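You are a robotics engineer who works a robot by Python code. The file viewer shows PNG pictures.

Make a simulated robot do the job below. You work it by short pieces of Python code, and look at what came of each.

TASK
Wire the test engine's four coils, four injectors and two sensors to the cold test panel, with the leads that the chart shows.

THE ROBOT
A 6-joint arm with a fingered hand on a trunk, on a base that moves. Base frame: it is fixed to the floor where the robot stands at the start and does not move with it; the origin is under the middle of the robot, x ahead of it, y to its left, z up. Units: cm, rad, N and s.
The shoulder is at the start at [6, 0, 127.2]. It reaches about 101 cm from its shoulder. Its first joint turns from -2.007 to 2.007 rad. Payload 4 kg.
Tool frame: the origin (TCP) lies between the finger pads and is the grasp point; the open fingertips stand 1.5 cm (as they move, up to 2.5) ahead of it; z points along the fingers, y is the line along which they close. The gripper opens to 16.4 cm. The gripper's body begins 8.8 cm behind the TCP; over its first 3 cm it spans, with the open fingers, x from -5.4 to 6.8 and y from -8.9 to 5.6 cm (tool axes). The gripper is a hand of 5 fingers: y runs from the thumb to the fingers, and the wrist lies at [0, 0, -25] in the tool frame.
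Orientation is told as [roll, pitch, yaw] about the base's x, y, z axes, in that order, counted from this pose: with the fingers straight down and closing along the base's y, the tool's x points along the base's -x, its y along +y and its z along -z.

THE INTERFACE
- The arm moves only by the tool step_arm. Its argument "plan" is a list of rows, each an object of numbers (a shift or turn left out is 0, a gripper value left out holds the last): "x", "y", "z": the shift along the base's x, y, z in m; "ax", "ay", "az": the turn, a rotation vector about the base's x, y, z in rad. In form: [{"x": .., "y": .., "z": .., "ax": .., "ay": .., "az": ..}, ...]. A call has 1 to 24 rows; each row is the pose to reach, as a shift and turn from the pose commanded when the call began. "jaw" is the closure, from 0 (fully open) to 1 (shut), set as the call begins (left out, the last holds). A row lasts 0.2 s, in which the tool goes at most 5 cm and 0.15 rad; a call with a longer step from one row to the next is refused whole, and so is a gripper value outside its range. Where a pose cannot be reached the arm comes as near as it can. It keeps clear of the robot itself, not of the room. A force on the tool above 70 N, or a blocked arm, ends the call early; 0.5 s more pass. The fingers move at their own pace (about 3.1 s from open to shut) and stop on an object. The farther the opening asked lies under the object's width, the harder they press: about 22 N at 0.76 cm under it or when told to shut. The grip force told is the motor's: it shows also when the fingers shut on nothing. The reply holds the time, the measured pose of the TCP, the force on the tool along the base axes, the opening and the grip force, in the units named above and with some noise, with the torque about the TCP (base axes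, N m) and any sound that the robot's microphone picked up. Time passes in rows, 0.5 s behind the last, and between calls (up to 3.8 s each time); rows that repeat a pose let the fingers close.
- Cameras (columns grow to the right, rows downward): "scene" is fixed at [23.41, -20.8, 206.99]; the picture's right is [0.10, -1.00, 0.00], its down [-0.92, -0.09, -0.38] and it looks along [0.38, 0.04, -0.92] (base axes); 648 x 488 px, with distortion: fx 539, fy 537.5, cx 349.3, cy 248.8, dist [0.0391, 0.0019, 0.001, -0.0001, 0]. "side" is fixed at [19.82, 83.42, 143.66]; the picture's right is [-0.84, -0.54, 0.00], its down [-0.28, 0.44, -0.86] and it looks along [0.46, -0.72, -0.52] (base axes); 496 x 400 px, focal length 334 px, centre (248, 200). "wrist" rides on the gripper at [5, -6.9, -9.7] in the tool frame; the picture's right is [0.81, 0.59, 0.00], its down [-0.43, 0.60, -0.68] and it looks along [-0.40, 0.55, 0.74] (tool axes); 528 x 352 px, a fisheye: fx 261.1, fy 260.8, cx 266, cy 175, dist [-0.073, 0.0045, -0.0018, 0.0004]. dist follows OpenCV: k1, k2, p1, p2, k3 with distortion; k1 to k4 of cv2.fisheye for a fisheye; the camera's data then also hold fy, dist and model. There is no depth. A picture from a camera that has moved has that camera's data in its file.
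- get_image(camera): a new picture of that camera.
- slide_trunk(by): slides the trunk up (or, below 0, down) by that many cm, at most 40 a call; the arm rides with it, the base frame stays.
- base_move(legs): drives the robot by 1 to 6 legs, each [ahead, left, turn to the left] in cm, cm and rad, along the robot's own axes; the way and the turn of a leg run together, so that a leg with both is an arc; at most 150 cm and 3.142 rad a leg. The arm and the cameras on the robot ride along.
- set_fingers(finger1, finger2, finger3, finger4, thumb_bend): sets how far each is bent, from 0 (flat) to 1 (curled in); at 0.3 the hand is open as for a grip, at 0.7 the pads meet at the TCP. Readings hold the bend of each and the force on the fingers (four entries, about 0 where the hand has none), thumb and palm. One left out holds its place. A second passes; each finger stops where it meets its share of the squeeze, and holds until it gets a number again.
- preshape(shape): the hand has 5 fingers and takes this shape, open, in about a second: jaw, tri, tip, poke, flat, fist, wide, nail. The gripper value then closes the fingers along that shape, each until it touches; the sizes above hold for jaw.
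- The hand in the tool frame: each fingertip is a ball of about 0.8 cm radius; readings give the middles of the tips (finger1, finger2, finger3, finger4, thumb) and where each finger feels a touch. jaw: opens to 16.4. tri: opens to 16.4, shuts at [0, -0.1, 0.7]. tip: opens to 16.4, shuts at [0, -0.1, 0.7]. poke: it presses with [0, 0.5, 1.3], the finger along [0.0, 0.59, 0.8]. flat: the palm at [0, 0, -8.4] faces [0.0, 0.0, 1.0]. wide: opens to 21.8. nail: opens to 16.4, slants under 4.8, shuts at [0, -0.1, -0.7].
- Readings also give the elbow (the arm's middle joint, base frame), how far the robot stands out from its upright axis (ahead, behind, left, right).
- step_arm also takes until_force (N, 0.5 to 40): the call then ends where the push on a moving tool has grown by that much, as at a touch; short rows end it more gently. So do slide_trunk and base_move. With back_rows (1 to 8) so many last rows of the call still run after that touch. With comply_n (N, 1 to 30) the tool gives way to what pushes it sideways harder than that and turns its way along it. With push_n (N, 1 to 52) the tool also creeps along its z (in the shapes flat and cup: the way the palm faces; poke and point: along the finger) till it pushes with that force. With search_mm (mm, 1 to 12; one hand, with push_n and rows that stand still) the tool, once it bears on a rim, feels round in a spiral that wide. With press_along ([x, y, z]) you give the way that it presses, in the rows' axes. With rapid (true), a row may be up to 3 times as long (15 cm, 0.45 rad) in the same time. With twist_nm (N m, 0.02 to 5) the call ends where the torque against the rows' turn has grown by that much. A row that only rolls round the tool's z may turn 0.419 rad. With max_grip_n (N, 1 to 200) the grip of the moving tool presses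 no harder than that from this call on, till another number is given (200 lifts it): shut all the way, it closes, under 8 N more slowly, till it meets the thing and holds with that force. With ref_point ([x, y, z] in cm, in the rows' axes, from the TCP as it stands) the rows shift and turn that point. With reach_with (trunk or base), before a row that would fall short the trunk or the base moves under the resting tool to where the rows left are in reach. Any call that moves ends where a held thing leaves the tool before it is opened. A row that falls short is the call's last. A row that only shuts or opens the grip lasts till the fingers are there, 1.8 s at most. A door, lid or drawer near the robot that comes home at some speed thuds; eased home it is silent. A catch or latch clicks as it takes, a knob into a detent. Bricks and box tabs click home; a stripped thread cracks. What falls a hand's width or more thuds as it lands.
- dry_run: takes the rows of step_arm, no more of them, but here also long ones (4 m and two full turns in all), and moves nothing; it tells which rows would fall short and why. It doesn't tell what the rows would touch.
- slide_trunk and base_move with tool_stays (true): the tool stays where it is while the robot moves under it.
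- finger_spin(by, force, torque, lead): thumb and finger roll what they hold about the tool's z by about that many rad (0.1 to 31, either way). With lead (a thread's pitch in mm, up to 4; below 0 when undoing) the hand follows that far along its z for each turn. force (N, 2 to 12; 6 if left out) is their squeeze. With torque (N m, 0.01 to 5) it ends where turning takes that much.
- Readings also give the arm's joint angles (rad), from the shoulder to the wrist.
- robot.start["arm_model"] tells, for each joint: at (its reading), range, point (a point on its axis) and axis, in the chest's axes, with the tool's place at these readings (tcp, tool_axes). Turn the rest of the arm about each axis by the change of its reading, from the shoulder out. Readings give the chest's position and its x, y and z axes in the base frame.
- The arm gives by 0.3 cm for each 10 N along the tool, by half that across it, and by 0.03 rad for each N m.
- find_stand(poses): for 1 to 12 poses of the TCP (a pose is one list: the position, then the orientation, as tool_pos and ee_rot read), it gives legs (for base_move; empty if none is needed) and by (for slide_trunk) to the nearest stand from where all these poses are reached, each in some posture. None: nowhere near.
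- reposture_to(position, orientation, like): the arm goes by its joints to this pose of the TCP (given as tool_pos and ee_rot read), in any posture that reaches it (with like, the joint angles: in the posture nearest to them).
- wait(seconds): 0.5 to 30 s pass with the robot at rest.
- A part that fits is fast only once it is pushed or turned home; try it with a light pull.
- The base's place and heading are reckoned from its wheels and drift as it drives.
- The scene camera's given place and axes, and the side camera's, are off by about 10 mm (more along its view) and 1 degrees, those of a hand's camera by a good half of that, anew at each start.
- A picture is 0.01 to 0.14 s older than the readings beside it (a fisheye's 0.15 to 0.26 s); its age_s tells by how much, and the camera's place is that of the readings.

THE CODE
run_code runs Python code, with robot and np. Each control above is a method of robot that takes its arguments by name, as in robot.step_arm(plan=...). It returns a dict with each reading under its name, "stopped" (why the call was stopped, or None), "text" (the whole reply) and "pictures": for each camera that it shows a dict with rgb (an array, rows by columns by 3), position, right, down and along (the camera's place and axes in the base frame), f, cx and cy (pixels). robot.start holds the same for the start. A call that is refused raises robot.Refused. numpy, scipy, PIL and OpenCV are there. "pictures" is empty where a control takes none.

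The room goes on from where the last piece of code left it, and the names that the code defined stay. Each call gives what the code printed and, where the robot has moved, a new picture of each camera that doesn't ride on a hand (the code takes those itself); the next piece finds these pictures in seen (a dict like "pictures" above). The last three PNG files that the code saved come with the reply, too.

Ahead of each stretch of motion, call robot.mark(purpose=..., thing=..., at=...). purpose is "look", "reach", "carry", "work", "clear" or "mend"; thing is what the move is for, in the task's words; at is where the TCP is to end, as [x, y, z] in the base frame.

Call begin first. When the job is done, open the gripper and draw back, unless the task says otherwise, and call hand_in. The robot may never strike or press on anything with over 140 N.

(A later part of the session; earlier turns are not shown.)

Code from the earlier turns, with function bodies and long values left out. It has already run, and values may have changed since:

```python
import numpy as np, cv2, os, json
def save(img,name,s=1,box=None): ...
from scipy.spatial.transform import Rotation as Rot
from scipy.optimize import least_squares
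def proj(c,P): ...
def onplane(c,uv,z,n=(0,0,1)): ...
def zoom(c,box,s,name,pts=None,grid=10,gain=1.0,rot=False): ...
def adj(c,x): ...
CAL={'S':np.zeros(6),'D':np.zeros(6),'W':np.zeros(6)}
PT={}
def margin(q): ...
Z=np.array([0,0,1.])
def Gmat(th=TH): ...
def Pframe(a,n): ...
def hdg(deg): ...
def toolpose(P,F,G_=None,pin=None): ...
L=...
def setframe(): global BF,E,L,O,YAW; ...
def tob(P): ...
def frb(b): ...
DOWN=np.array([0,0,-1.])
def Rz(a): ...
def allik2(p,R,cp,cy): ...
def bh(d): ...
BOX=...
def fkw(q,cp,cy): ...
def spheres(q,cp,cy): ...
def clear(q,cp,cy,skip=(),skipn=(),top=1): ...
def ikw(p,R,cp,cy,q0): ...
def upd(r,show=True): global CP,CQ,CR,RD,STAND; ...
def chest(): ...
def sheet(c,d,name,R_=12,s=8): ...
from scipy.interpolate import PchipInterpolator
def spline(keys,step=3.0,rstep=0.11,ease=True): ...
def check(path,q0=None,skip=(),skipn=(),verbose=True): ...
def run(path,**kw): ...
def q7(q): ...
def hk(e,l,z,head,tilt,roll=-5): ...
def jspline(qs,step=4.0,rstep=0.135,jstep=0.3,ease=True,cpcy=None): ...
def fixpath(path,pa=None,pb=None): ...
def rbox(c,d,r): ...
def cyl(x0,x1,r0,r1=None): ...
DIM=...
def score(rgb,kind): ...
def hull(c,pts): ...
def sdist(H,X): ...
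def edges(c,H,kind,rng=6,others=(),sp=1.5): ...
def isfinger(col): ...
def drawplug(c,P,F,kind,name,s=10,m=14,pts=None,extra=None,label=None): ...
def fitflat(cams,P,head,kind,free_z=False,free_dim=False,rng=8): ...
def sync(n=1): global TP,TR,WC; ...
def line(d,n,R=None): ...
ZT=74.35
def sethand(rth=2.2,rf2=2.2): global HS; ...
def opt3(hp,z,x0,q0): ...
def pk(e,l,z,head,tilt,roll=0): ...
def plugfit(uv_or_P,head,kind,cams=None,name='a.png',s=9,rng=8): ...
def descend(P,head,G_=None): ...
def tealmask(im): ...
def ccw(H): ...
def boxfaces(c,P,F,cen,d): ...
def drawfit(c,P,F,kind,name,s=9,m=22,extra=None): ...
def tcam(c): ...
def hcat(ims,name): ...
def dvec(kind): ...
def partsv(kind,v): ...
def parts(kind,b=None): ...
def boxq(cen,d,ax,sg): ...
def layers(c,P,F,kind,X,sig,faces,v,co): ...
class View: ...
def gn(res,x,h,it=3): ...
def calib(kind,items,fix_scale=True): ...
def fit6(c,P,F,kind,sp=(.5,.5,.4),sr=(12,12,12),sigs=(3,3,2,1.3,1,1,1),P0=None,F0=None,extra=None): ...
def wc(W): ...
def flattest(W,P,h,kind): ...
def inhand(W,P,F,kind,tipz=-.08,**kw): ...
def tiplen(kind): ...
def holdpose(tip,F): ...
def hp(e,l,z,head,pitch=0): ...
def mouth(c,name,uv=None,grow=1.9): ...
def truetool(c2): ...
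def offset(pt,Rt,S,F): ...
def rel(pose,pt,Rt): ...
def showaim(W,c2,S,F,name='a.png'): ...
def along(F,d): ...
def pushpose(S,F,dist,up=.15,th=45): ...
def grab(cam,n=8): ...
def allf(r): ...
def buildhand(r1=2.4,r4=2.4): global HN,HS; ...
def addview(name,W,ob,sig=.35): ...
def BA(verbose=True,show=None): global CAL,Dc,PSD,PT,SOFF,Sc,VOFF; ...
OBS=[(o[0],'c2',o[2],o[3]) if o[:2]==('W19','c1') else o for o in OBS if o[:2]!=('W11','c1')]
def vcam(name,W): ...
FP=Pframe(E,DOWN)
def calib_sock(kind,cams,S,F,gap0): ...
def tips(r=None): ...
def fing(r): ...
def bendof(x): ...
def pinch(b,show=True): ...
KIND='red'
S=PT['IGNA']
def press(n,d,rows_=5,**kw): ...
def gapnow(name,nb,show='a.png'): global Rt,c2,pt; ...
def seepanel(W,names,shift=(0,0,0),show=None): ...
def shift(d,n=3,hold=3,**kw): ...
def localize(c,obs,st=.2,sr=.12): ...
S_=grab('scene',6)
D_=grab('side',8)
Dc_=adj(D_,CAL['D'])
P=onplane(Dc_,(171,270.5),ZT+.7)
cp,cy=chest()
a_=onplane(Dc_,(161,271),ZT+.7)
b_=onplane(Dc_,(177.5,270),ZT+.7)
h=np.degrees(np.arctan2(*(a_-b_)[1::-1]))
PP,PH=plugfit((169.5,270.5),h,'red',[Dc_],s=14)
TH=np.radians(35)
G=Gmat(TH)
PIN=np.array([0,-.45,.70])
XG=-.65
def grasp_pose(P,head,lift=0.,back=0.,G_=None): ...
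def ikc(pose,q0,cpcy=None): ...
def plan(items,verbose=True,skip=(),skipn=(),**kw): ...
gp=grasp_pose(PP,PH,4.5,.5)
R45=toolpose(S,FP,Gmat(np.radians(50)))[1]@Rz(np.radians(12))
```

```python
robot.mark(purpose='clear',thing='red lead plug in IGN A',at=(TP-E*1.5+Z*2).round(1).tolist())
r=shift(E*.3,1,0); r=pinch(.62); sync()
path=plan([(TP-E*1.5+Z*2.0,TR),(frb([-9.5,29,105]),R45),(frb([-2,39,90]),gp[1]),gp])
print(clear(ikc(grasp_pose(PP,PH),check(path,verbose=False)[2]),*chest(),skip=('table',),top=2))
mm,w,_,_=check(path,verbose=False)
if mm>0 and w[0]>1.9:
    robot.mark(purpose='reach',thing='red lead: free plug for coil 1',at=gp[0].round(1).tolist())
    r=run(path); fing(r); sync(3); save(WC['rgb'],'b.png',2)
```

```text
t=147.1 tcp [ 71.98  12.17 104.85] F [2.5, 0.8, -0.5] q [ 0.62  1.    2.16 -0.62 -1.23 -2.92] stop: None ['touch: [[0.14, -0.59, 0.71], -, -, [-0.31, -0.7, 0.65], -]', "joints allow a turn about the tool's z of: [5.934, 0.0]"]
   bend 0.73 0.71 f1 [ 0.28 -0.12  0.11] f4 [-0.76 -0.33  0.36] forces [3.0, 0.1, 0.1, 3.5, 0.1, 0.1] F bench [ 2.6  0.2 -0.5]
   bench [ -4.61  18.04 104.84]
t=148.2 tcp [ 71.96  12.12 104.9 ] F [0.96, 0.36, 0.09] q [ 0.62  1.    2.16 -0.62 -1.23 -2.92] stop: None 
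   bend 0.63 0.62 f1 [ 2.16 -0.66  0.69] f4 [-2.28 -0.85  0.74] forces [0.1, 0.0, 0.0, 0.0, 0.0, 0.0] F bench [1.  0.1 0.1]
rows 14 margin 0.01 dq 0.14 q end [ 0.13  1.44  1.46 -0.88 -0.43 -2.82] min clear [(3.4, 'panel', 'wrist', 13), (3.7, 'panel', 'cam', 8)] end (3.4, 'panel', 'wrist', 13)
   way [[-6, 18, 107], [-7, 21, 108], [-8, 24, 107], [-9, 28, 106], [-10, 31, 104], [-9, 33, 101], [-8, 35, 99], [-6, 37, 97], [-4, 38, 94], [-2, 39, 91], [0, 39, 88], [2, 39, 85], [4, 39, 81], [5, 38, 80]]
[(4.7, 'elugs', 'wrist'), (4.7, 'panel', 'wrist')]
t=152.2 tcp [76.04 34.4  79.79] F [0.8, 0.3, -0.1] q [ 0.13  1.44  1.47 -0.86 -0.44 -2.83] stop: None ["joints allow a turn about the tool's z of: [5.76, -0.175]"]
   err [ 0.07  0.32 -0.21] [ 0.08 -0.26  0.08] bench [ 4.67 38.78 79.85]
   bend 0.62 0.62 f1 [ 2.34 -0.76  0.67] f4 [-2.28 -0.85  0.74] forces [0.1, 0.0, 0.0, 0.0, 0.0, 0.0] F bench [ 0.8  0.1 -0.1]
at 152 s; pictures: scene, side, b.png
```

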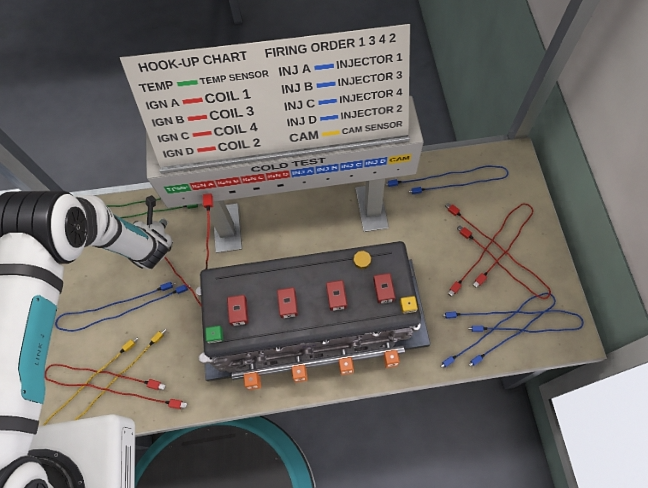

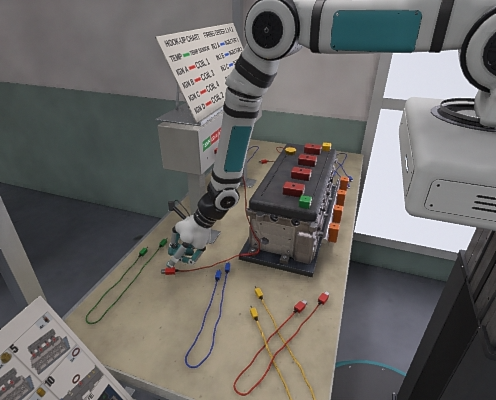

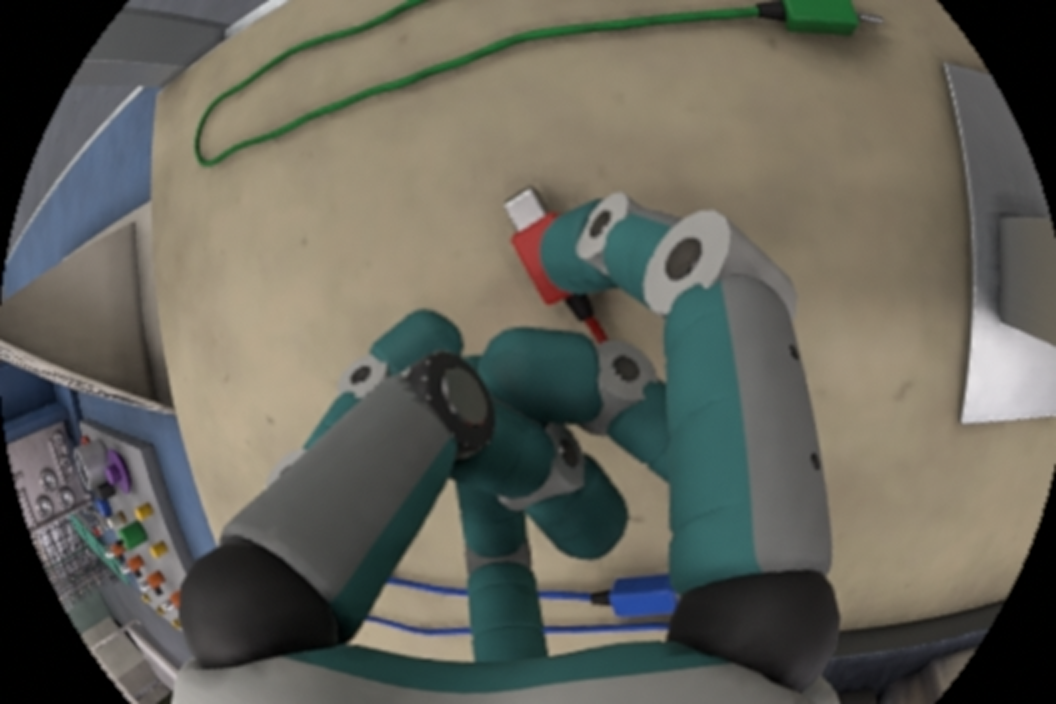

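```python
PHY={'red':dict(hl=1.3,tip=2.5,h=.65,w=.9)}
def flatfit(W,P,head,kind,sz=.05,name='a.png',sigs=(4,3,3,2,1.3,1,1),c=None,sxy=1.):
    c=c or wc(W); vw=View(c,kind); v=dvec(kind); c0=np.array(DIM[kind].get('co',[0,0])); h=PHY[kind]['h'] if kind in PHY else DIM[kind]['b'][2]/2
    x0=np.r_[P[0],P[1],ZT+h,head,0,0]; x=x0.copy(); pose=lambda x:(x[:3],Pframe(hdg(x[3]),DOWN),v,c0+x[4:]); sg=np.r_[sxy,sxy,sz,15,.5,.5]
    for sig in sigs:
        vw.prep(*pose(x),sig); x,sd,cost=gn(lambda y:np.r_[vw.res(*pose(y)),(y-x0)/sg],x,[.004]*3+[.1,.05,.05],2)
    print('flat: bench',tob(x[:3]),'head %.1f (bench %.1f)'%(x[3],x[3]-YAW),'moved',(x-x0)[:4].round(2),'sd',sd[:4].round(2),'cost',round(float(cost)*1e3))
    if name: drawfit(c,x[:3],pose(x)[1],kind,name,8,22)
    return x[:3],x[3]
PP2,PH2=flatfit(WC,PP,PH,'red')
flatfit(WC,PP2,PH2,'red',sz=1,name=None)
```

```text
flat: bench [ 6.31 39.09 74.93] head 38.8 (bench 24.9) moved [ 0.12 -0.23 -0.07 -1.5 ] sd [0.01 0.02 0.04 0.24] cost 35
flat: bench [ 6.32 39.26 74.48] head 38.6 (bench 24.7) moved [-0.03  0.17 -0.52 -0.2 ] sd [0.01 0.03 0.07 0.2 ] cost 29
at 152 s; pictures: a.png
```

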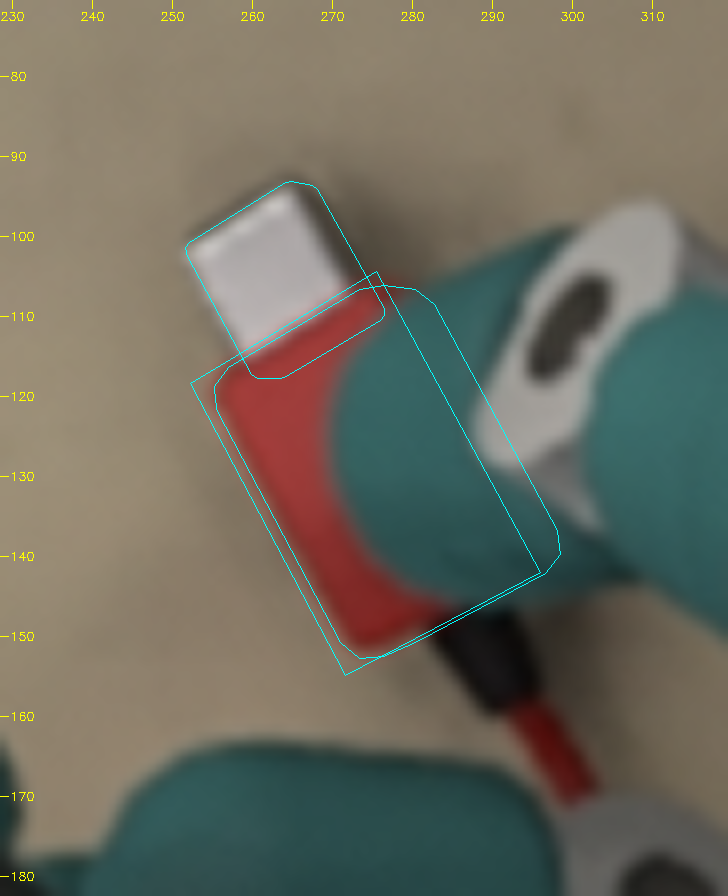

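```python
def descend(P,head,G_=None):
    g=grasp_pose(P,head,G_=G_); path=spline([(TP,TR),grasp_pose(P,head,1.4,.15,G_),g],1.2,.06)
    r=run(path,until_force=4); fing(r)
    t=tips(r)@TR.T+TP; F=Pframe(hdg(head),DOWN); print('   tips in plug frame',((t-P)@F).round(2).tolist(),'over bench',t[:,2]-ZT)
    return r
def inhand(W,P,F,kind,tipz=-.2,**kw):
    T=tips()
    def ex(P,F):
        t=(T-P)@F; return np.array([(t[:,1].mean())/.08,(t[:,2].mean()-tipz)/.12])
    P,F,inf=fit6(tcam(W),P,F,kind,extra=ex,**kw); t=(T-P)@F
    print('in hand: shift',(P-PIN)@G,'roll,pitch,yaw',np.degrees(Rot.from_matrix(G.T@F).as_rotvec()).round(1),'sd',inf['sd'],'cost',inf['cost'],'co',inf['x'][6:],'tips',t.round(2).tolist())
    return P,F
r=descend(PP2,PH2); sync(3)
PP3,PH3=flatfit(WC,PP2,PH2,'red',sigs=(3,2,1.3,1,1)); t=tips()@TR.T+TP; print(((t-PP3)@Pframe(hdg(PH3),DOWN)).round(2))
```

```text
t=154.4 tcp [76.52 34.04 75.73] F [0.0, 0.0, -0.2] q [ 0.13  1.56  1.33 -0.86 -0.42 -2.81] stop: None ["joints allow a turn about the tool's z of: [5.76, -0.175]"]
   err [ 0.03 -0.23  0.03] [-0.02  0.11  0.07] bench [ 5.   38.25 75.59]
   bend 0.62 0.62 f1 [ 2.34 -0.76  0.67] f4 [-2.28 -0.85  0.74] forces [0.1, 0.0, 0.1, 0.0, 0.1, 0.0] F bench [ 0.   0.  -0.2]
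   tips in plug frame [[-0.53, 2.54, -0.55], [-0.43, -2.08, -0.55]] over bench [1.13 1.13]
flat: bench [ 6.24 39.02 74.87] head 39.1 (bench 25.3) moved [-0.05 -0.08 -0.13  0.38] sd [0.01 0.02 0.04 0.26] cost 23
[[-0.46  2.51 -0.6 ]
 [-0.32 -2.11 -0.6 ]]
at 154 s; pictures: scene, side, a.png
```

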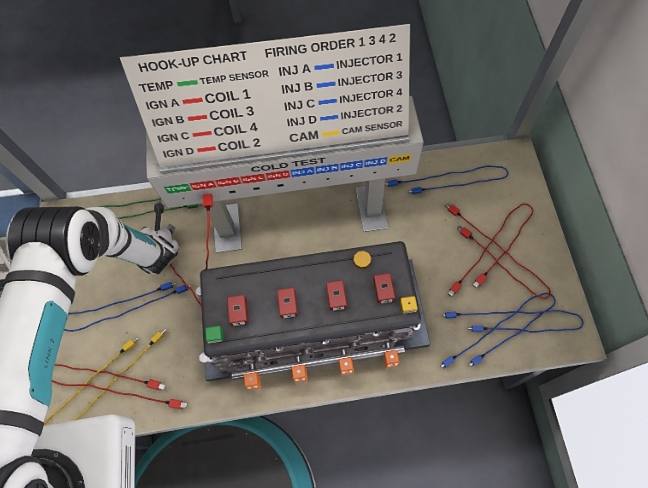

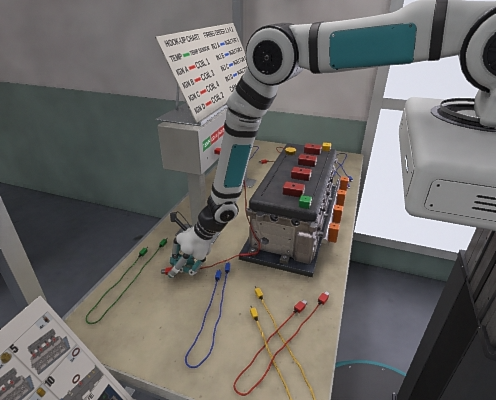

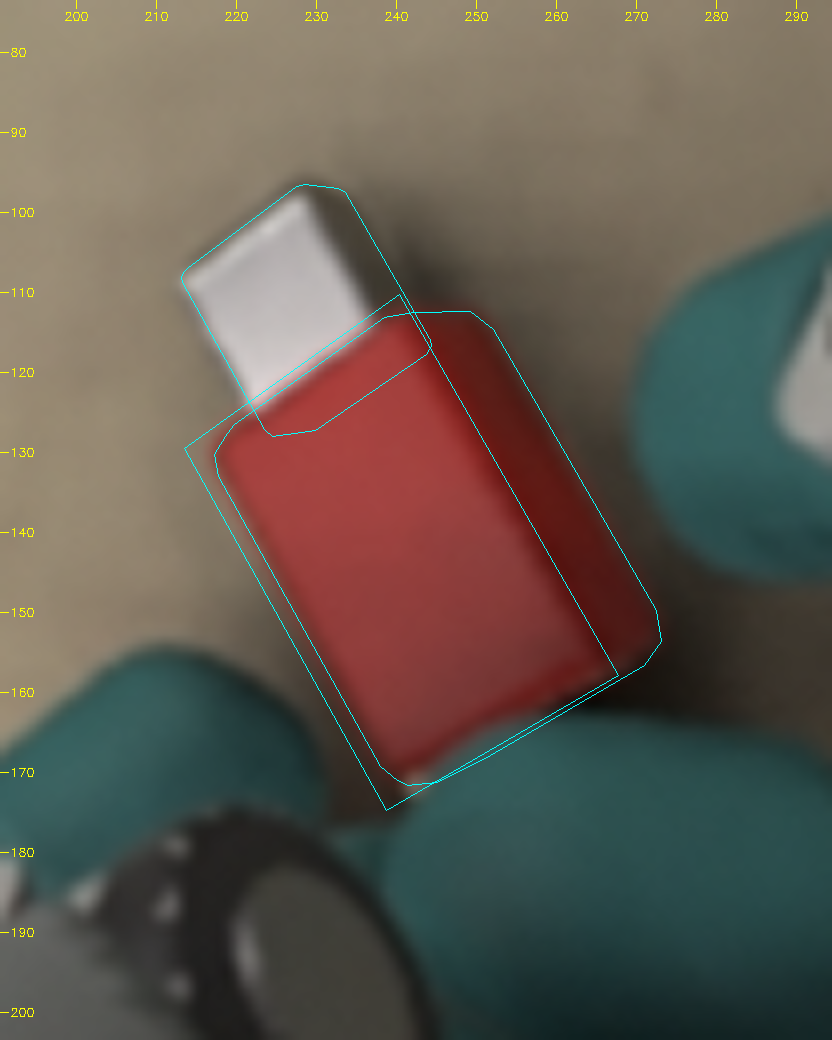

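```python
F=Pframe(hdg(PH3),DOWN)
r=shift(F@[0,-.15,.15],1,0,until_force=3); r=pinch(.76); r=upd(robot.wait(seconds=.5)); fing(r); sync(3)
HP,HF=inhand(WC,PIN+G@[.7,0,.15],G,'red'); drawfit(tcam(WC),HP,HF,'red','a.png')
print('over bench',(tips()@TR.T+TP)[:,2]-ZT)
```

```text
t=155.0 tcp [76.49 34.15 75.57] F [1.1, -0.4, -0.7] q [ 0.13  1.57  1.33 -0.85 -0.42 -2.82] stop: None ["joints allow a turn about the tool's z of: [5.76, -0.175]"]
   bend 0.62 0.62 f1 [ 2.34 -0.76  0.67] f4 [-2.28 -0.85  0.74] forces [0.1, 0.0, 0.0, 0.0, 0.0, 0.0] F bench [ 1.  -0.7 -0.7]
   bench [ 4.88 38.51 75.45]
t=156.1 tcp [76.54 34.15 75.47] F [-0.14, 0.04, 0.73] q [ 0.13  1.57  1.33 -0.85 -0.42 -2.82] stop: None ['touch: [[1.01, -0.44, 0.71], -, -, [-0.85, -0.39, 0.72], -]']
   bend 0.66 0.66 f1 [ 1.45 -0.39  0.77] f4 [-1.52 -0.43  0.65] forces [5.4, 0.0, 0.0, 4.8, 0.0, 0.0] F bench [-0.1  0.1  0.7]
t=156.6 tcp [76.53 34.14 75.49] F [0.16, -0.56, 3.26] q [ 0.13  1.56  1.33 -0.85 -0.43 -2.82] stop: None ['touch: [[0.91, -0.47, 0.64], -, -, [-0.9, -0.46, 0.63], -]']
   bend 0.66 0.66 f1 [ 1.48 -0.35  0.72] f4 [-1.52 -0.43  0.65] forces [5.3, 0.1, 0.1, 5.1, 0.0, 0.0] F bench [ 0.  -0.6  3.3]
in hand: shift [ 0.68 -0.    0.42] roll,pitch,yaw [-1.7 -3.2 -5.2] sd [0.02, 0.03, 0.06, 1.04, 0.84, 0.45] cost 23 co [-0.6, -0.58] tips [[-0.9, 1.42, -0.25], [-0.61, -1.57, -0.46]]
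over bench [0.84 0.95]
at 157 s; pictures: scene, side, a.png
```

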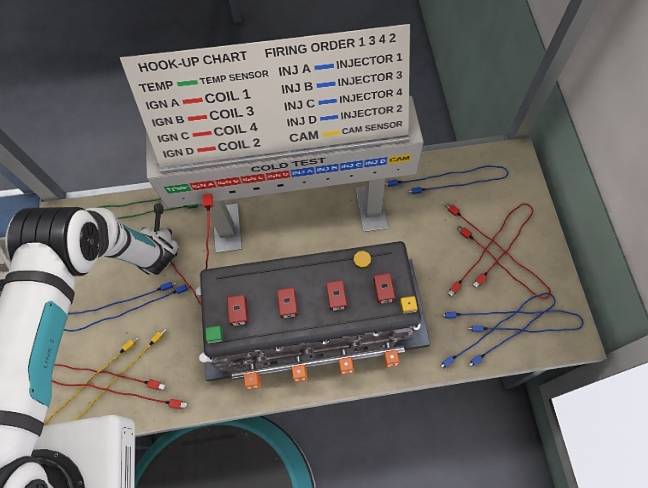

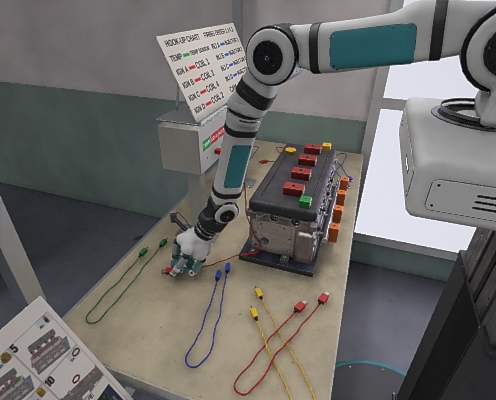

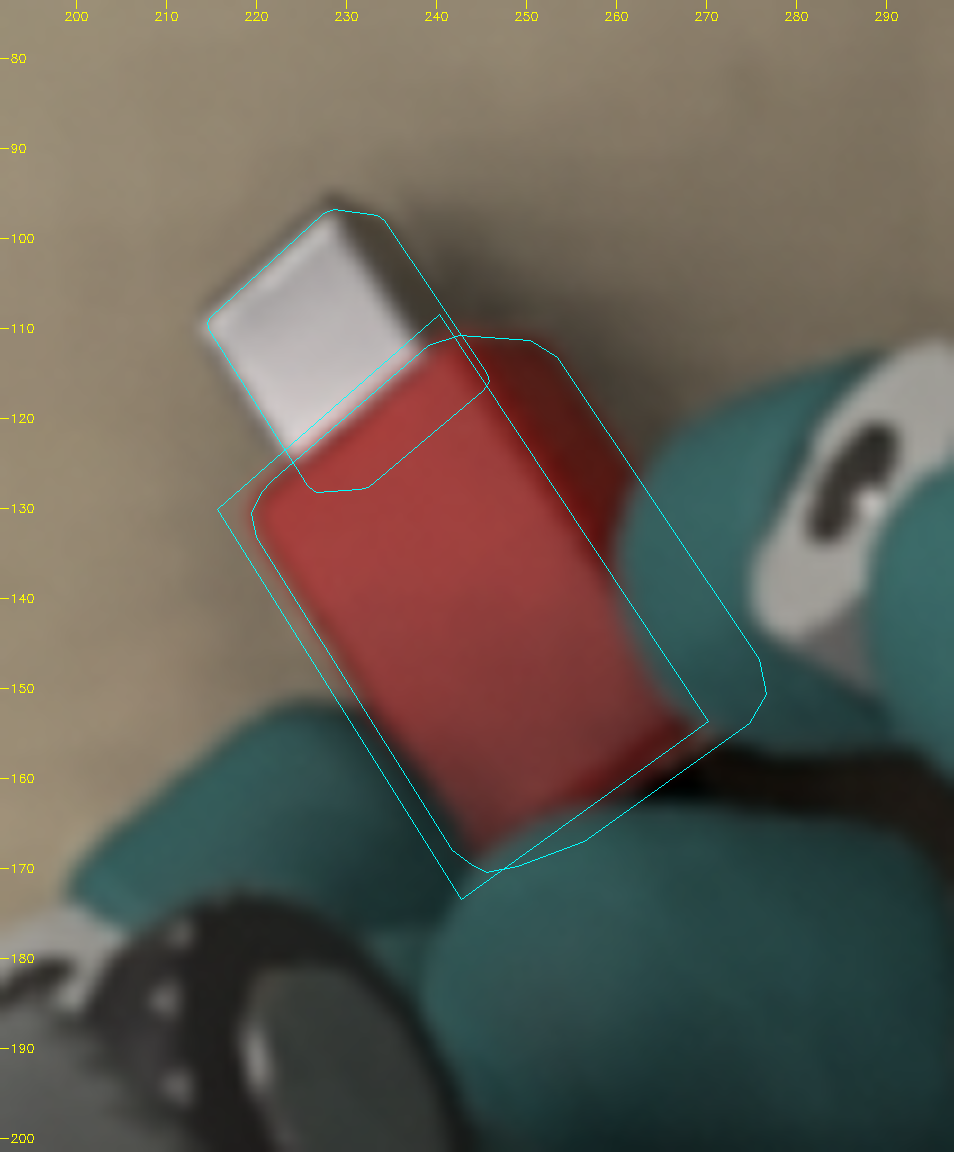

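```python
FE=Pframe(DOWN,E)
def tiplen(kind): return PHY[kind]['tip'] if kind in PHY else DIM[kind]['b'][0]/2+DIM[kind]['t'][0]
buildhand(1.6,1.6)
goal=holdpose(PT['c1']+Z*2.5,FE); qg=ikc(goal,[1,.9,2.39,-.95,-1.1,-.25]); print(qg,clear(qg,*chest(),top=3))
qe=ikc(holdpose(PT['c1']-Z*.6,FE),qg); print(qe,clear(qe,*chest(),top=3))
up=(TP+Z*6-E*1,TR); q1=ikc(up,CQ)
qa=ikc(holdpose(PT['c1']+Z*7+L*3,FE),qg)
def midq(qa,qb,f,pos):
    q=qa+(qb-qa)*f; R=fkw(q,*chest())[1]; return ikc((frb(pos),R),q)
path=plan([q1,midq(q1,qa,.35,[-6,38,96]),midq(q1,qa,.7,[-17,30,106]),qa,qg])
```

```text
[ 1.07  0.84  2.43 -1.04 -0.96 -0.02] [(4.8, 'c1', 'f4tip'), (6.3, 'temp', 'f1tip'), (7.4, 'engine', 'f4tip')]
[ 1.07  0.94  2.37 -1.01 -0.99 -0.07] [(1.7, 'c1', 'f4tip'), (3.5, 'temp', 'f1dip'), (4.3, 'engine', 'f4tip')]
   !! ik 1.1450386028381368e-05 [ 0.5   0.65  2.57 -0.65 -0.86 -0.91]
rows 31 margin -0.00 dq 0.14 q end [ 1.07  0.84  2.43 -1.04 -0.96 -0.02] min clear [(0.3, 'panel', 'cam', 5), (0.8, 'panel', 'cam', 6)] end (4.8, 'c1', 'f4tip', 30)
   way [[5, 38, 78], [1, 38, 87], [-2, 38, 91], [-4, 38, 94], [-8, 38, 98], [-12, 35, 102], [-16, 32, 105], [-17, 28, 106], [-19, 25, 107], [-22, 20, 107], [-24, 15, 103]]
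at 157 s; pictures: none, as the robot has not moved
```

```python
import time
def sph2(q,cp,cy,held):
    C,r,nm=spheres(q,cp,cy); p,R=fkw(q,cp,cy)[:2]
    if held:
        C=np.vstack([C,p+R@HP,p+R@(HP+HF[:,0]*(tiplen(KIND)-.4))]); r=np.r_[r,1.1,.5]
    return tob(C),r,p,R
def boxd(B,r,LO,HI):
    d=np.maximum(LO[None]-B[:,None],B[:,None]-HI[None]); return np.linalg.norm(np.maximum(d,0),axis=2)+np.minimum(d.max(2),0)-r[:,None]
def optpath(qa,qb,K=2,held=False,want=4.,init=None,anchor=None,lead=50.,N=22,cpcy=None,extra=None,zmin=None):
    cp,cy=cpcy or chest(); LO=np.array([b[0] for b in BOX.values()],float); HI=np.array([b[1] for b in BOX.values()],float); qa=np.array(qa); qb=np.array(qb)
    Ba,r,pa,_=sph2(qa,cp,cy,held); Bb,_,pb,_=sph2(qb,cp,cy,held); da=boxd(Ba,r,LO,HI); db=boxd(Bb,r,LO,HI); s=np.linspace(0,1,K+2); ss=np.linspace(0,1,N+2)
    x0=np.array([qa+(qb-qa)*f for f in s[1:-1]]) if init is None else np.array(init); wj=np.array([1,1,1,.6,.6,.35]); m0=np.minimum(.1,np.minimum(margin(qa),margin(qb)))
    def res(x):
        Q=PchipInterpolator(s,np.vstack([qa,x.reshape(K,6),qb]))(ss); out=[]; Ps=[pa]
        for q in Q[1:-1]:
            B,_,p,R=sph2(q,cp,cy,held); d=boxd(B,r,LO,HI); Ps.append(p)
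            w=np.minimum(want,np.minimum(da+.5*np.linalg.norm(B-Ba,axis=1)[:,None],db+.5*np.linalg.norm(B-Bb,axis=1)[:,None]))
            out.append(np.maximum(w-d,0).max(1)*2); out.append(np.maximum(m0-margin(q),0)*120)
            if anchor is not None: out.append([max(0,np.linalg.norm(p-anchor)-lead)*2])
            if extra is not None: out.append(np.atleast_1d(extra(p,R)))
        Ps=np.array(Ps+[pb]); return np.concatenate(out+[(np.diff(Q,axis=0)*wj*5).ravel(),(np.diff(Ps,axis=0)*.22).ravel(),(np.diff(Ps,2,axis=0)*.4).ravel()])
    t0=time.time(); o=least_squares(res,x0.ravel(),max_nfev=25,x_scale=.2,diff_step=None,ftol=3e-3); print('   opt cost %.1f, %.0f s'%(o.cost,time.time()-t0))
    return list(o.x.reshape(K,6))
qa=ikc(holdpose(PT['c1']+Z*5.5+L*1,FE),qg)
vs=optpath(q1,qa,3,True,anchor=PT['IGNA'])
path=plan([q1]+vs+[qa,qg])
```

```text
opt cost 5.0, 10 s
rows 35 margin 0.08 dq 0.15 q end [ 1.07  0.84  2.43 -1.04 -0.96 -0.02] min clear [(2.3, 'table', 'f4tip', 0), (3.7, 'engine', 'f1pip', 10)] end (4.8, 'c1', 'f4tip', 34)
   way [[5, 38, 78], [1, 38, 84], [-1, 37, 86], [-5, 33, 93], [-12, 27, 99], [-13, 26, 100], [-15, 25, 101], [-16, 24, 101], [-18, 22, 103], [-19, 21, 104], [-22, 19, 105], [-24, 16, 105]]
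at 157 s; pictures: none, as the robot has not moved
```

```python
def addplug(name):
    b=tob(PT[name])
    if name.isupper(): BOX['P'+name]=([-6,b[1]-.9,b[2]-1.5],[0,b[1]+.9,b[2]+.7]); BOX['C'+name]=([-9,b[1]-.5,90],[-6,b[1]+.5,b[2]-.5])
    else: BOX['P'+name]=([b[0]-.9,b[1]-.9,b[2]],[b[0]+.9,b[1]+.9,b[2]+6])
addplug('IGNA')
vs=optpath(q1,qa,3,True,want=5.5,anchor=PT['IGNA'])
path=plan([q1]+vs+[qa,qg],step=3.6,rstep=.13)
mm,w,_,_=check(path[2:-2],q0=q1,verbose=False); print(mm,w)
if mm>0 and w[0]>3:
    robot.mark(purpose='carry',thing='red lead plug to coil 1',at=goal[0].round(1).tolist())
    r=run(path); fing(r); sync(4); save(WC['rgb'],'b.png',2)
```

```text
opt cost 5.6, 10 s
rows 32 margin 0.07 dq 0.14 q end [ 1.07  0.84  2.43 -1.04 -0.96 -0.02] min clear [(2.1, 'table', 'f4tip', 0), (3.9, 'panel', 'wrist', 1)] end (4.8, 'c1', 'f4tip', 31)
   way [[5, 38, 78], [0, 39, 84], [-4, 41, 87], [-9, 41, 92], [-12, 36, 100], [-15, 31, 103], [-18, 26, 104], [-20, 23, 105], [-21, 21, 106], [-22, 19, 106], [-24, 16, 105]]
0.07192212921594443 (4.5, 'panel', 'cam', 3)
t=160.3 tcp [ 58.46  21.57 102.48] F [-0.5, 0.5, -0.5] q [ 0.64  0.84  2.35 -1.17 -0.92 -1.43] stop: None ['touch: [[1.02, -0.29, 0.69], -, -, [-0.93, -0.41, 0.83], -]', "joints allow a turn about the tool's z of: [4.363, -1.571]"]
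t=164.8 tcp [ 54.21   4.73 102.99] F [0.0, 0.6, -0.4] q [ 1.06  0.83  2.44 -1.02 -0.97 -0.02] stop: None ['touch: [[0.95, -0.31, 0.81], -, -, [-0.89, -0.38, 0.83], -]', "joints allow a turn about the tool's z of: [2.967, -2.967]"]
   err [-0.01  0.1  -0.04] [-0.05 -0.07 -0.34] bench [-23.77  15.24 102.96]
   bend 0.66 0.66 f1 [ 1.48 -0.35  0.72] f4 [-1.52 -0.43  0.65] forces [4.7, 0.0, 0.0, 4.7, 0.1, 0.0] F bench [ 0.1  0.6 -0.4]
at 165 s; pictures: scene, side, b.png
```

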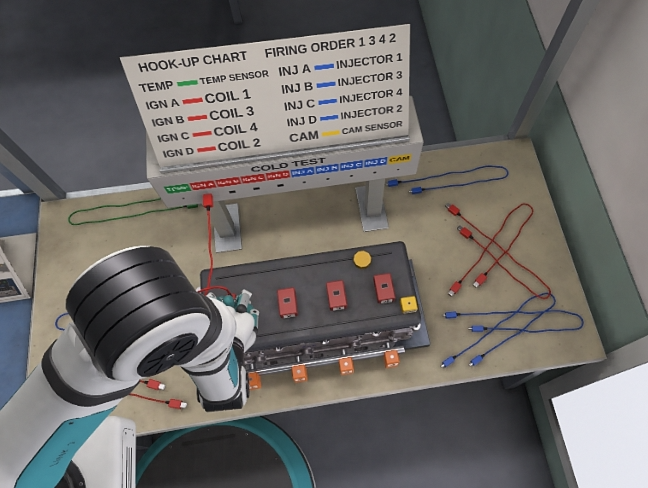

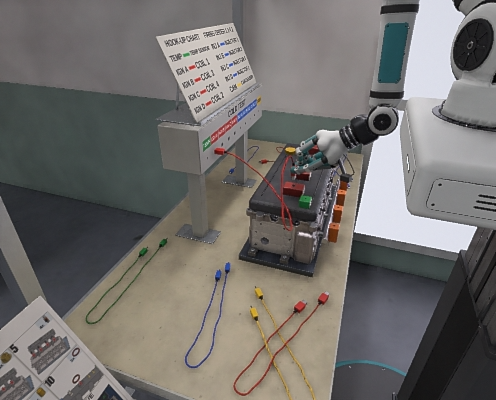

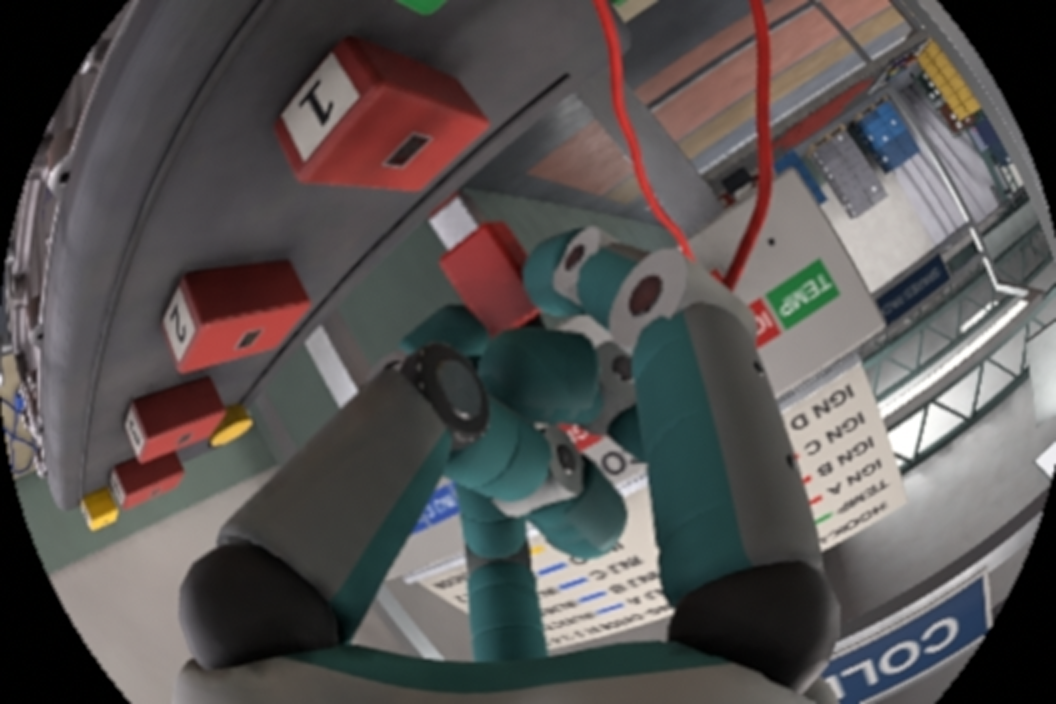

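```python
c=wc(WC)
names=['c1','c2','c3','c4','TEMP','cam']
sheet(WC,{k:proj(c,PT[k])[0] for k in names},'a.png',18,8)
HP,HF=inhand(WC,HP,HF,'red'); drawfit(tcam(WC),HP,HF,'red','b.png')
print([(o[0],o[1]) for o in OBS if o[1] in('c1','c2','temp')])
```

```text
in hand: shift [0.67 0.01 0.45] roll,pitch,yaw [-2.6 -3.4 -6.9] sd [0.01, 0.02, 0.05, 0.9, 0.67, 0.34] cost 23 co [-0.78, 0.14] tips [[-0.93, 1.38, -0.26], [-0.56, -1.58, -0.52]]
[('S0', 'c1'), ('S0', 'c2'), ('S0', 'temp'), ('D0', 'c1'), ('D0', 'c2'), ('D0', 'temp'), ('W0', 'c2'), ('W0', 'c1'), ('W2', 'c1'), ('W2', 'c2'), ('W2', 'temp'), ('W19', 'c2')]
at 165 s; pictures: a.png, b.png
```

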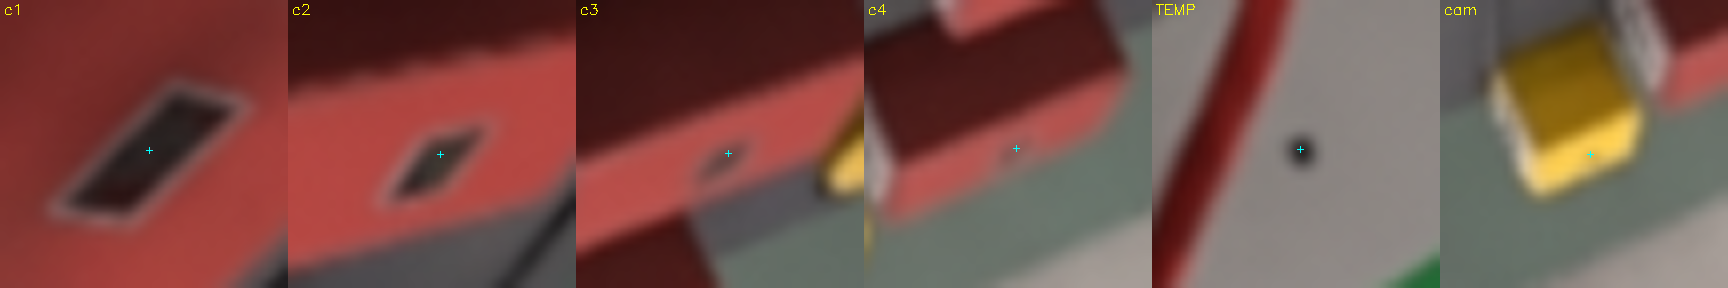

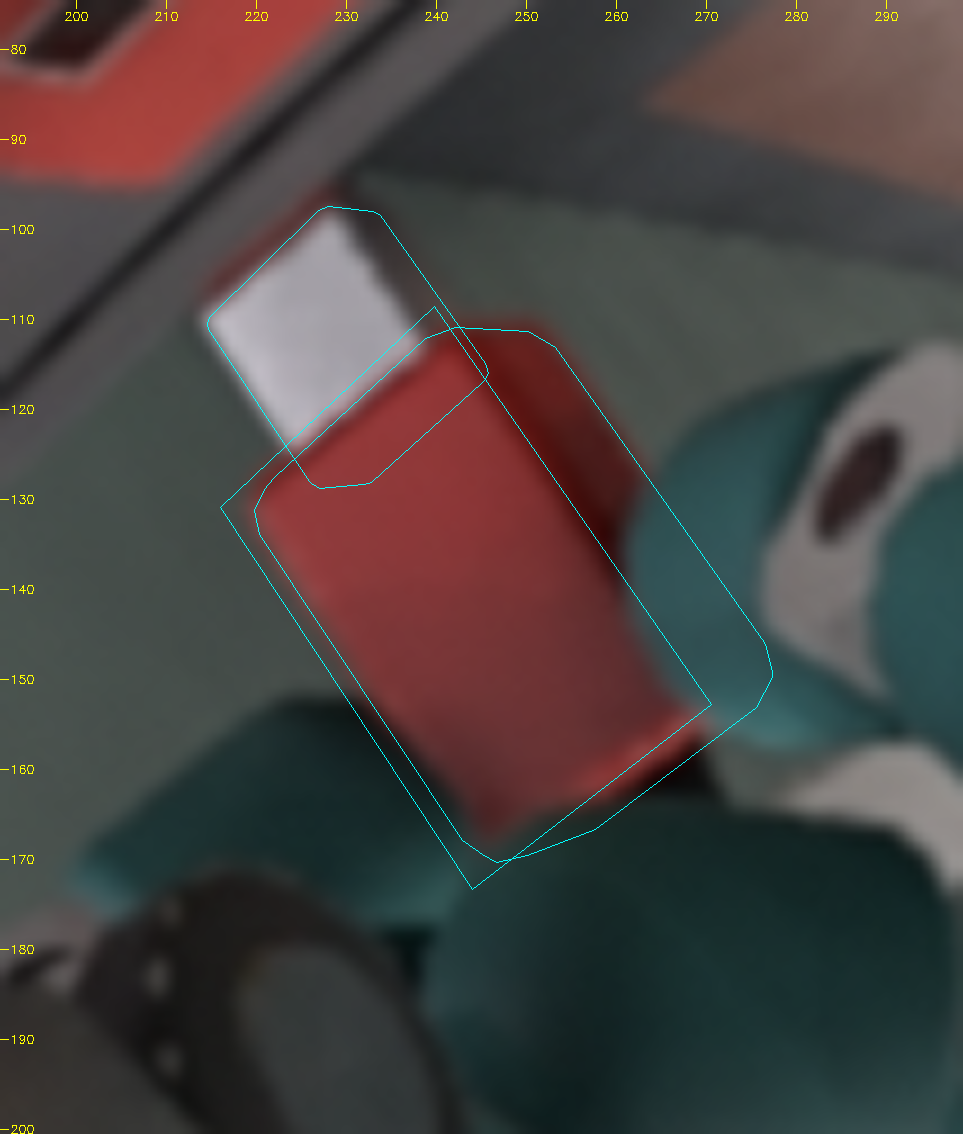

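```python
print(CAL['W'][:3],np.degrees(CAL['W'][3:]))
def emouth(c,name,uv=None):
    """centre of a coil's socket: the patch that is not red"""
    P=PT[name]; Q=np.array([P+a*.85*L+b*.55*E for a,b in((-1,-1),(1,-1),(1,1),(-1,1))]); H0=ccw(proj(c,Q)); c0=proj(c,P)[0]; im=c['f32']; h,w=im.shape[:2]
    uv=c0.copy() if uv is None else np.array(uv,float); top=ccw(proj(c,np.array([P+a*1.6*L+b*E for a,b in((-1,-2.6),(1,-2.6),(1,2.2),(-1,2.2))])))
    for it,m in enumerate((4,2.5,1.5,1.5)):
        H=H0-c0+uv; x0,y0=(H.min(0)-m-4).astype(int); x1,y1=(H.max(0)+m+5).astype(int)
        if x0<0 or y0<0 or x1>w or y1>h: return None
        yy,xx=np.mgrid[y0:y1,x0:x1]; X=np.c_[xx.ravel(),yy.ravel()]; sd=sdist(H,X); ins=sdist(top-c0+uv,X)<-.5; col=im[y0:y1,x0:x1].reshape(-1,3); p=col[:,0]
        ring=(sd>m)&(sd<m+2)&ins
        if ring.sum()<6: return None
        A=np.c_[np.ones(len(X)),X-uv]; k=np.linalg.lstsq(A[ring],p[ring],rcond=None)[0]; bg=A@k
        d=np.clip((bg-p)/bg,0,None)*(sd<m)*ins; wg=np.clip((d-.08)/max(min(.5,d.max())-.08,.01),0,1)
        if d.max()<.12: return None
        uv=(wg@X)/wg.sum()
    return uv
c=wc(WC); ob={k:emouth(c,k) for k in('c1','c2','c3')}; ob['TEMP']=mouth(c,'TEMP'); print(ob); ob={k:v for k,v in ob.items() if v is not None}
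sheet(WC,ob,'a.png',14,10)
c2=localize(c,ob,st=.4); localize(c,{k:v for k,v in ob.items() if k!='TEMP'},st=.4); pt,Rt=truetool(c2)
offset(pt,Rt,PT['c1'],FE)
def inhand(W,P,F,kind,tipz=-.35,sz=.3,sy=.15,**kw):
    T=tips()
    def ex(P,F):
        t=(T-P)@F; return np.array([(t[:,1].mean())/sy,(t[:,2].mean()-tipz)/sz])
    P,F,inf=fit6(tcam(W),P,F,kind,extra=ex,**kw); t=(T-P)@F
    print('in hand: shift',(P-PIN)@G,'roll,pitch,yaw',np.degrees(Rot.from_matrix(G.T@F).as_rotvec()).round(1),'sd',inf['sd'],'cost',inf['cost'],'co',inf['x'][6:],'tips',t.round(2).tolist())
    return P,F
Fy=G@Rz(np.radians(-5.5))
for sr in ((12,12,12),(.7,.5,5)):
    HP,HF=inhand(WC,HP,Fy,'red',sr=sr); offset(pt,Rt,PT['c1'],FE)
drawfit(tcam(WC),HP,HF,'red','b.png')
```

```text
[ 0.53  0.09 -0.32] [ 0.18  0.16 -0.56]
{'c1': array([203.34,  74.61]), 'c2': array([124.03, 169.01]), 'c3': array([ 91.68, 219.09]), 'TEMP': array([385.21, 120.47])}
view shift (bench) [ 0.11 -0.08 -0.11] rot [-0.03 -0.13 -0.08] sd [0.04 0.04 0.04] res {'c1': [-0.1, 0.1], 'c2': [-0.1, -0.1], 'c3': [0.2, -0.2], 'TEMP': [0.3, 0.1]}
view shift (bench) [ 0.18 -0.09 -0.14] rot [-0.02 -0.02 -0.01] sd [0.04 0.05 0.07] res {'c1': [0.0, -0.0], 'c2': [-0.2, 0.1], 'c3': [0.2, -0.1]}
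tip from socket (along,side,down) [-2.36 -0.02  0.2 ] angles [-0.7 -0.4 -1.6]
in hand: shift [ 0.68 -0.01  0.5 ] roll,pitch,yaw [-2.8 -2.8 -6.7] sd [0.01, 0.02, 0.06, 0.88, 0.74, 0.35] cost 23 co [-0.68, 0.22] tips [[-0.94, 1.41, -0.32], [-0.58, -1.56, -0.58]]
tip from socket (along,side,down) [-2.35 -0.03  0.22] angles [-0.9  0.2 -1.5]
in hand: shift [ 0.72 -0.09  0.69] roll,pitch,yaw [-0.8 -0.6 -5.9] sd [0.02, 0.02, 0.05, 0.55, 0.42, 0.29] cost 24 co [-0.96, 0.13] tips [[-0.95, 1.49, -0.59], [-0.62, -1.49, -0.74]]
tip from socket (along,side,down) [-2.29 -0.08  0.3 ] angles [ 1.   2.5 -0.6]
at 165 s; pictures: a.png, b.png
```

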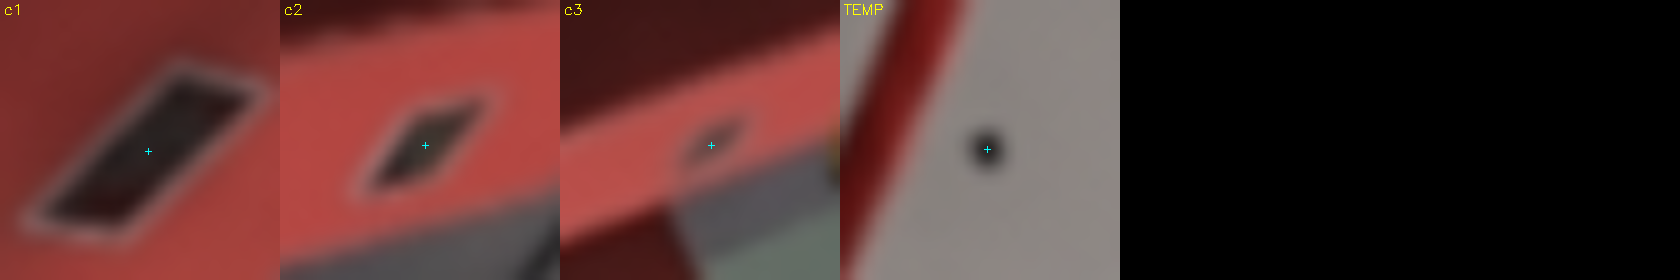

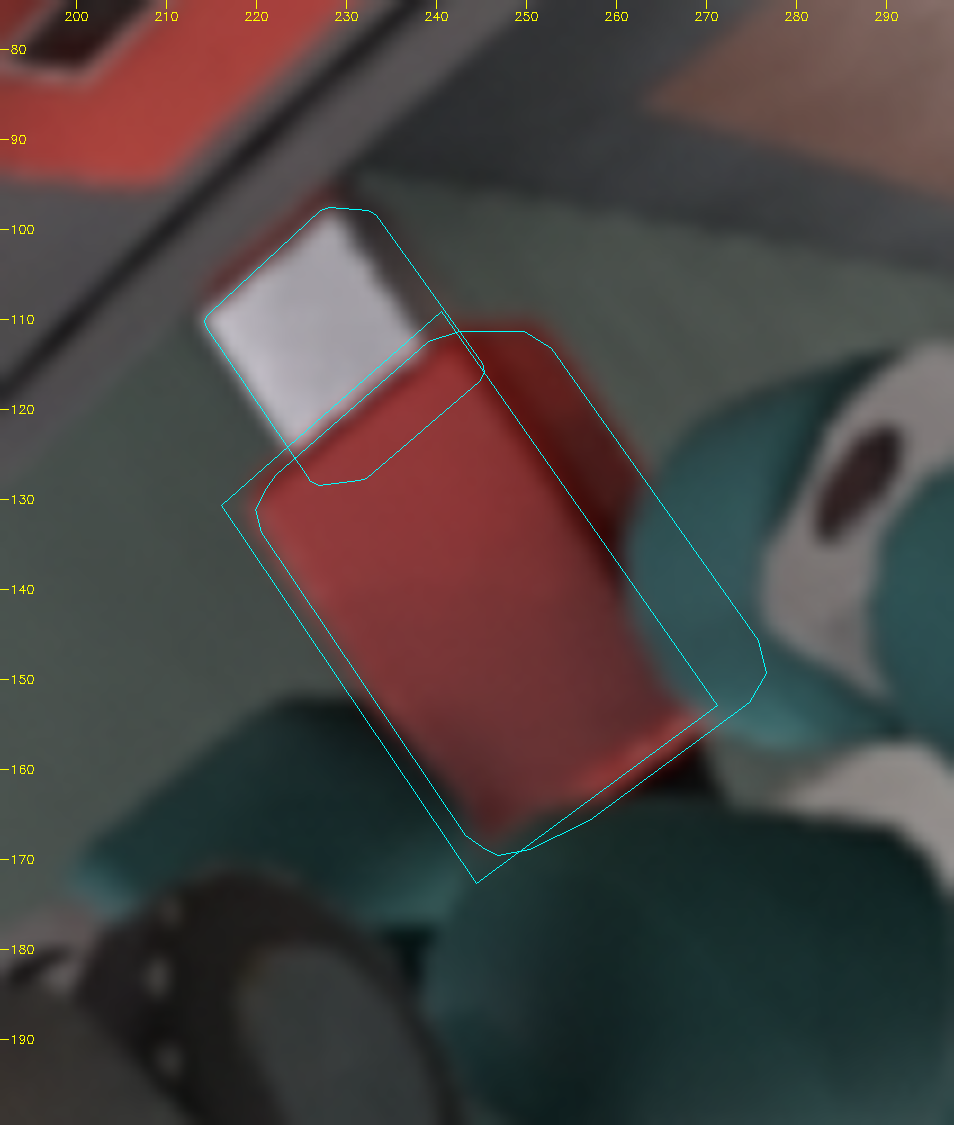

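```python
D_=grab('side',24); Dc_=adj(D_,CAL['D'])
tipw=pt+Rt@(HP+HF[:,0]*2.5); Pw=pt+Rt@HP; Fw=Rt@HF
pts=proj(Dc_,[PT['c1'],PT['c2'],PT['temp'],tipw,tipw+E*.5]); print(pts)
im=zoom(D_,(272,150,322,205),18,None,pts,grid=5)
im2=drawfit(Dc_,Pw,Fw,'red',None,18,20,pts)
hcat([zoom(D_,(272,150,322,205),18,None,None,grid=5),im2],'a.png')
```

```text
[[293.07 184.99]
 [300.49 169.56]
 [304.96 197.97]
 [292.73 177.7 ]
 [291.02 177.41]]
at 165 s; pictures: a.png
```

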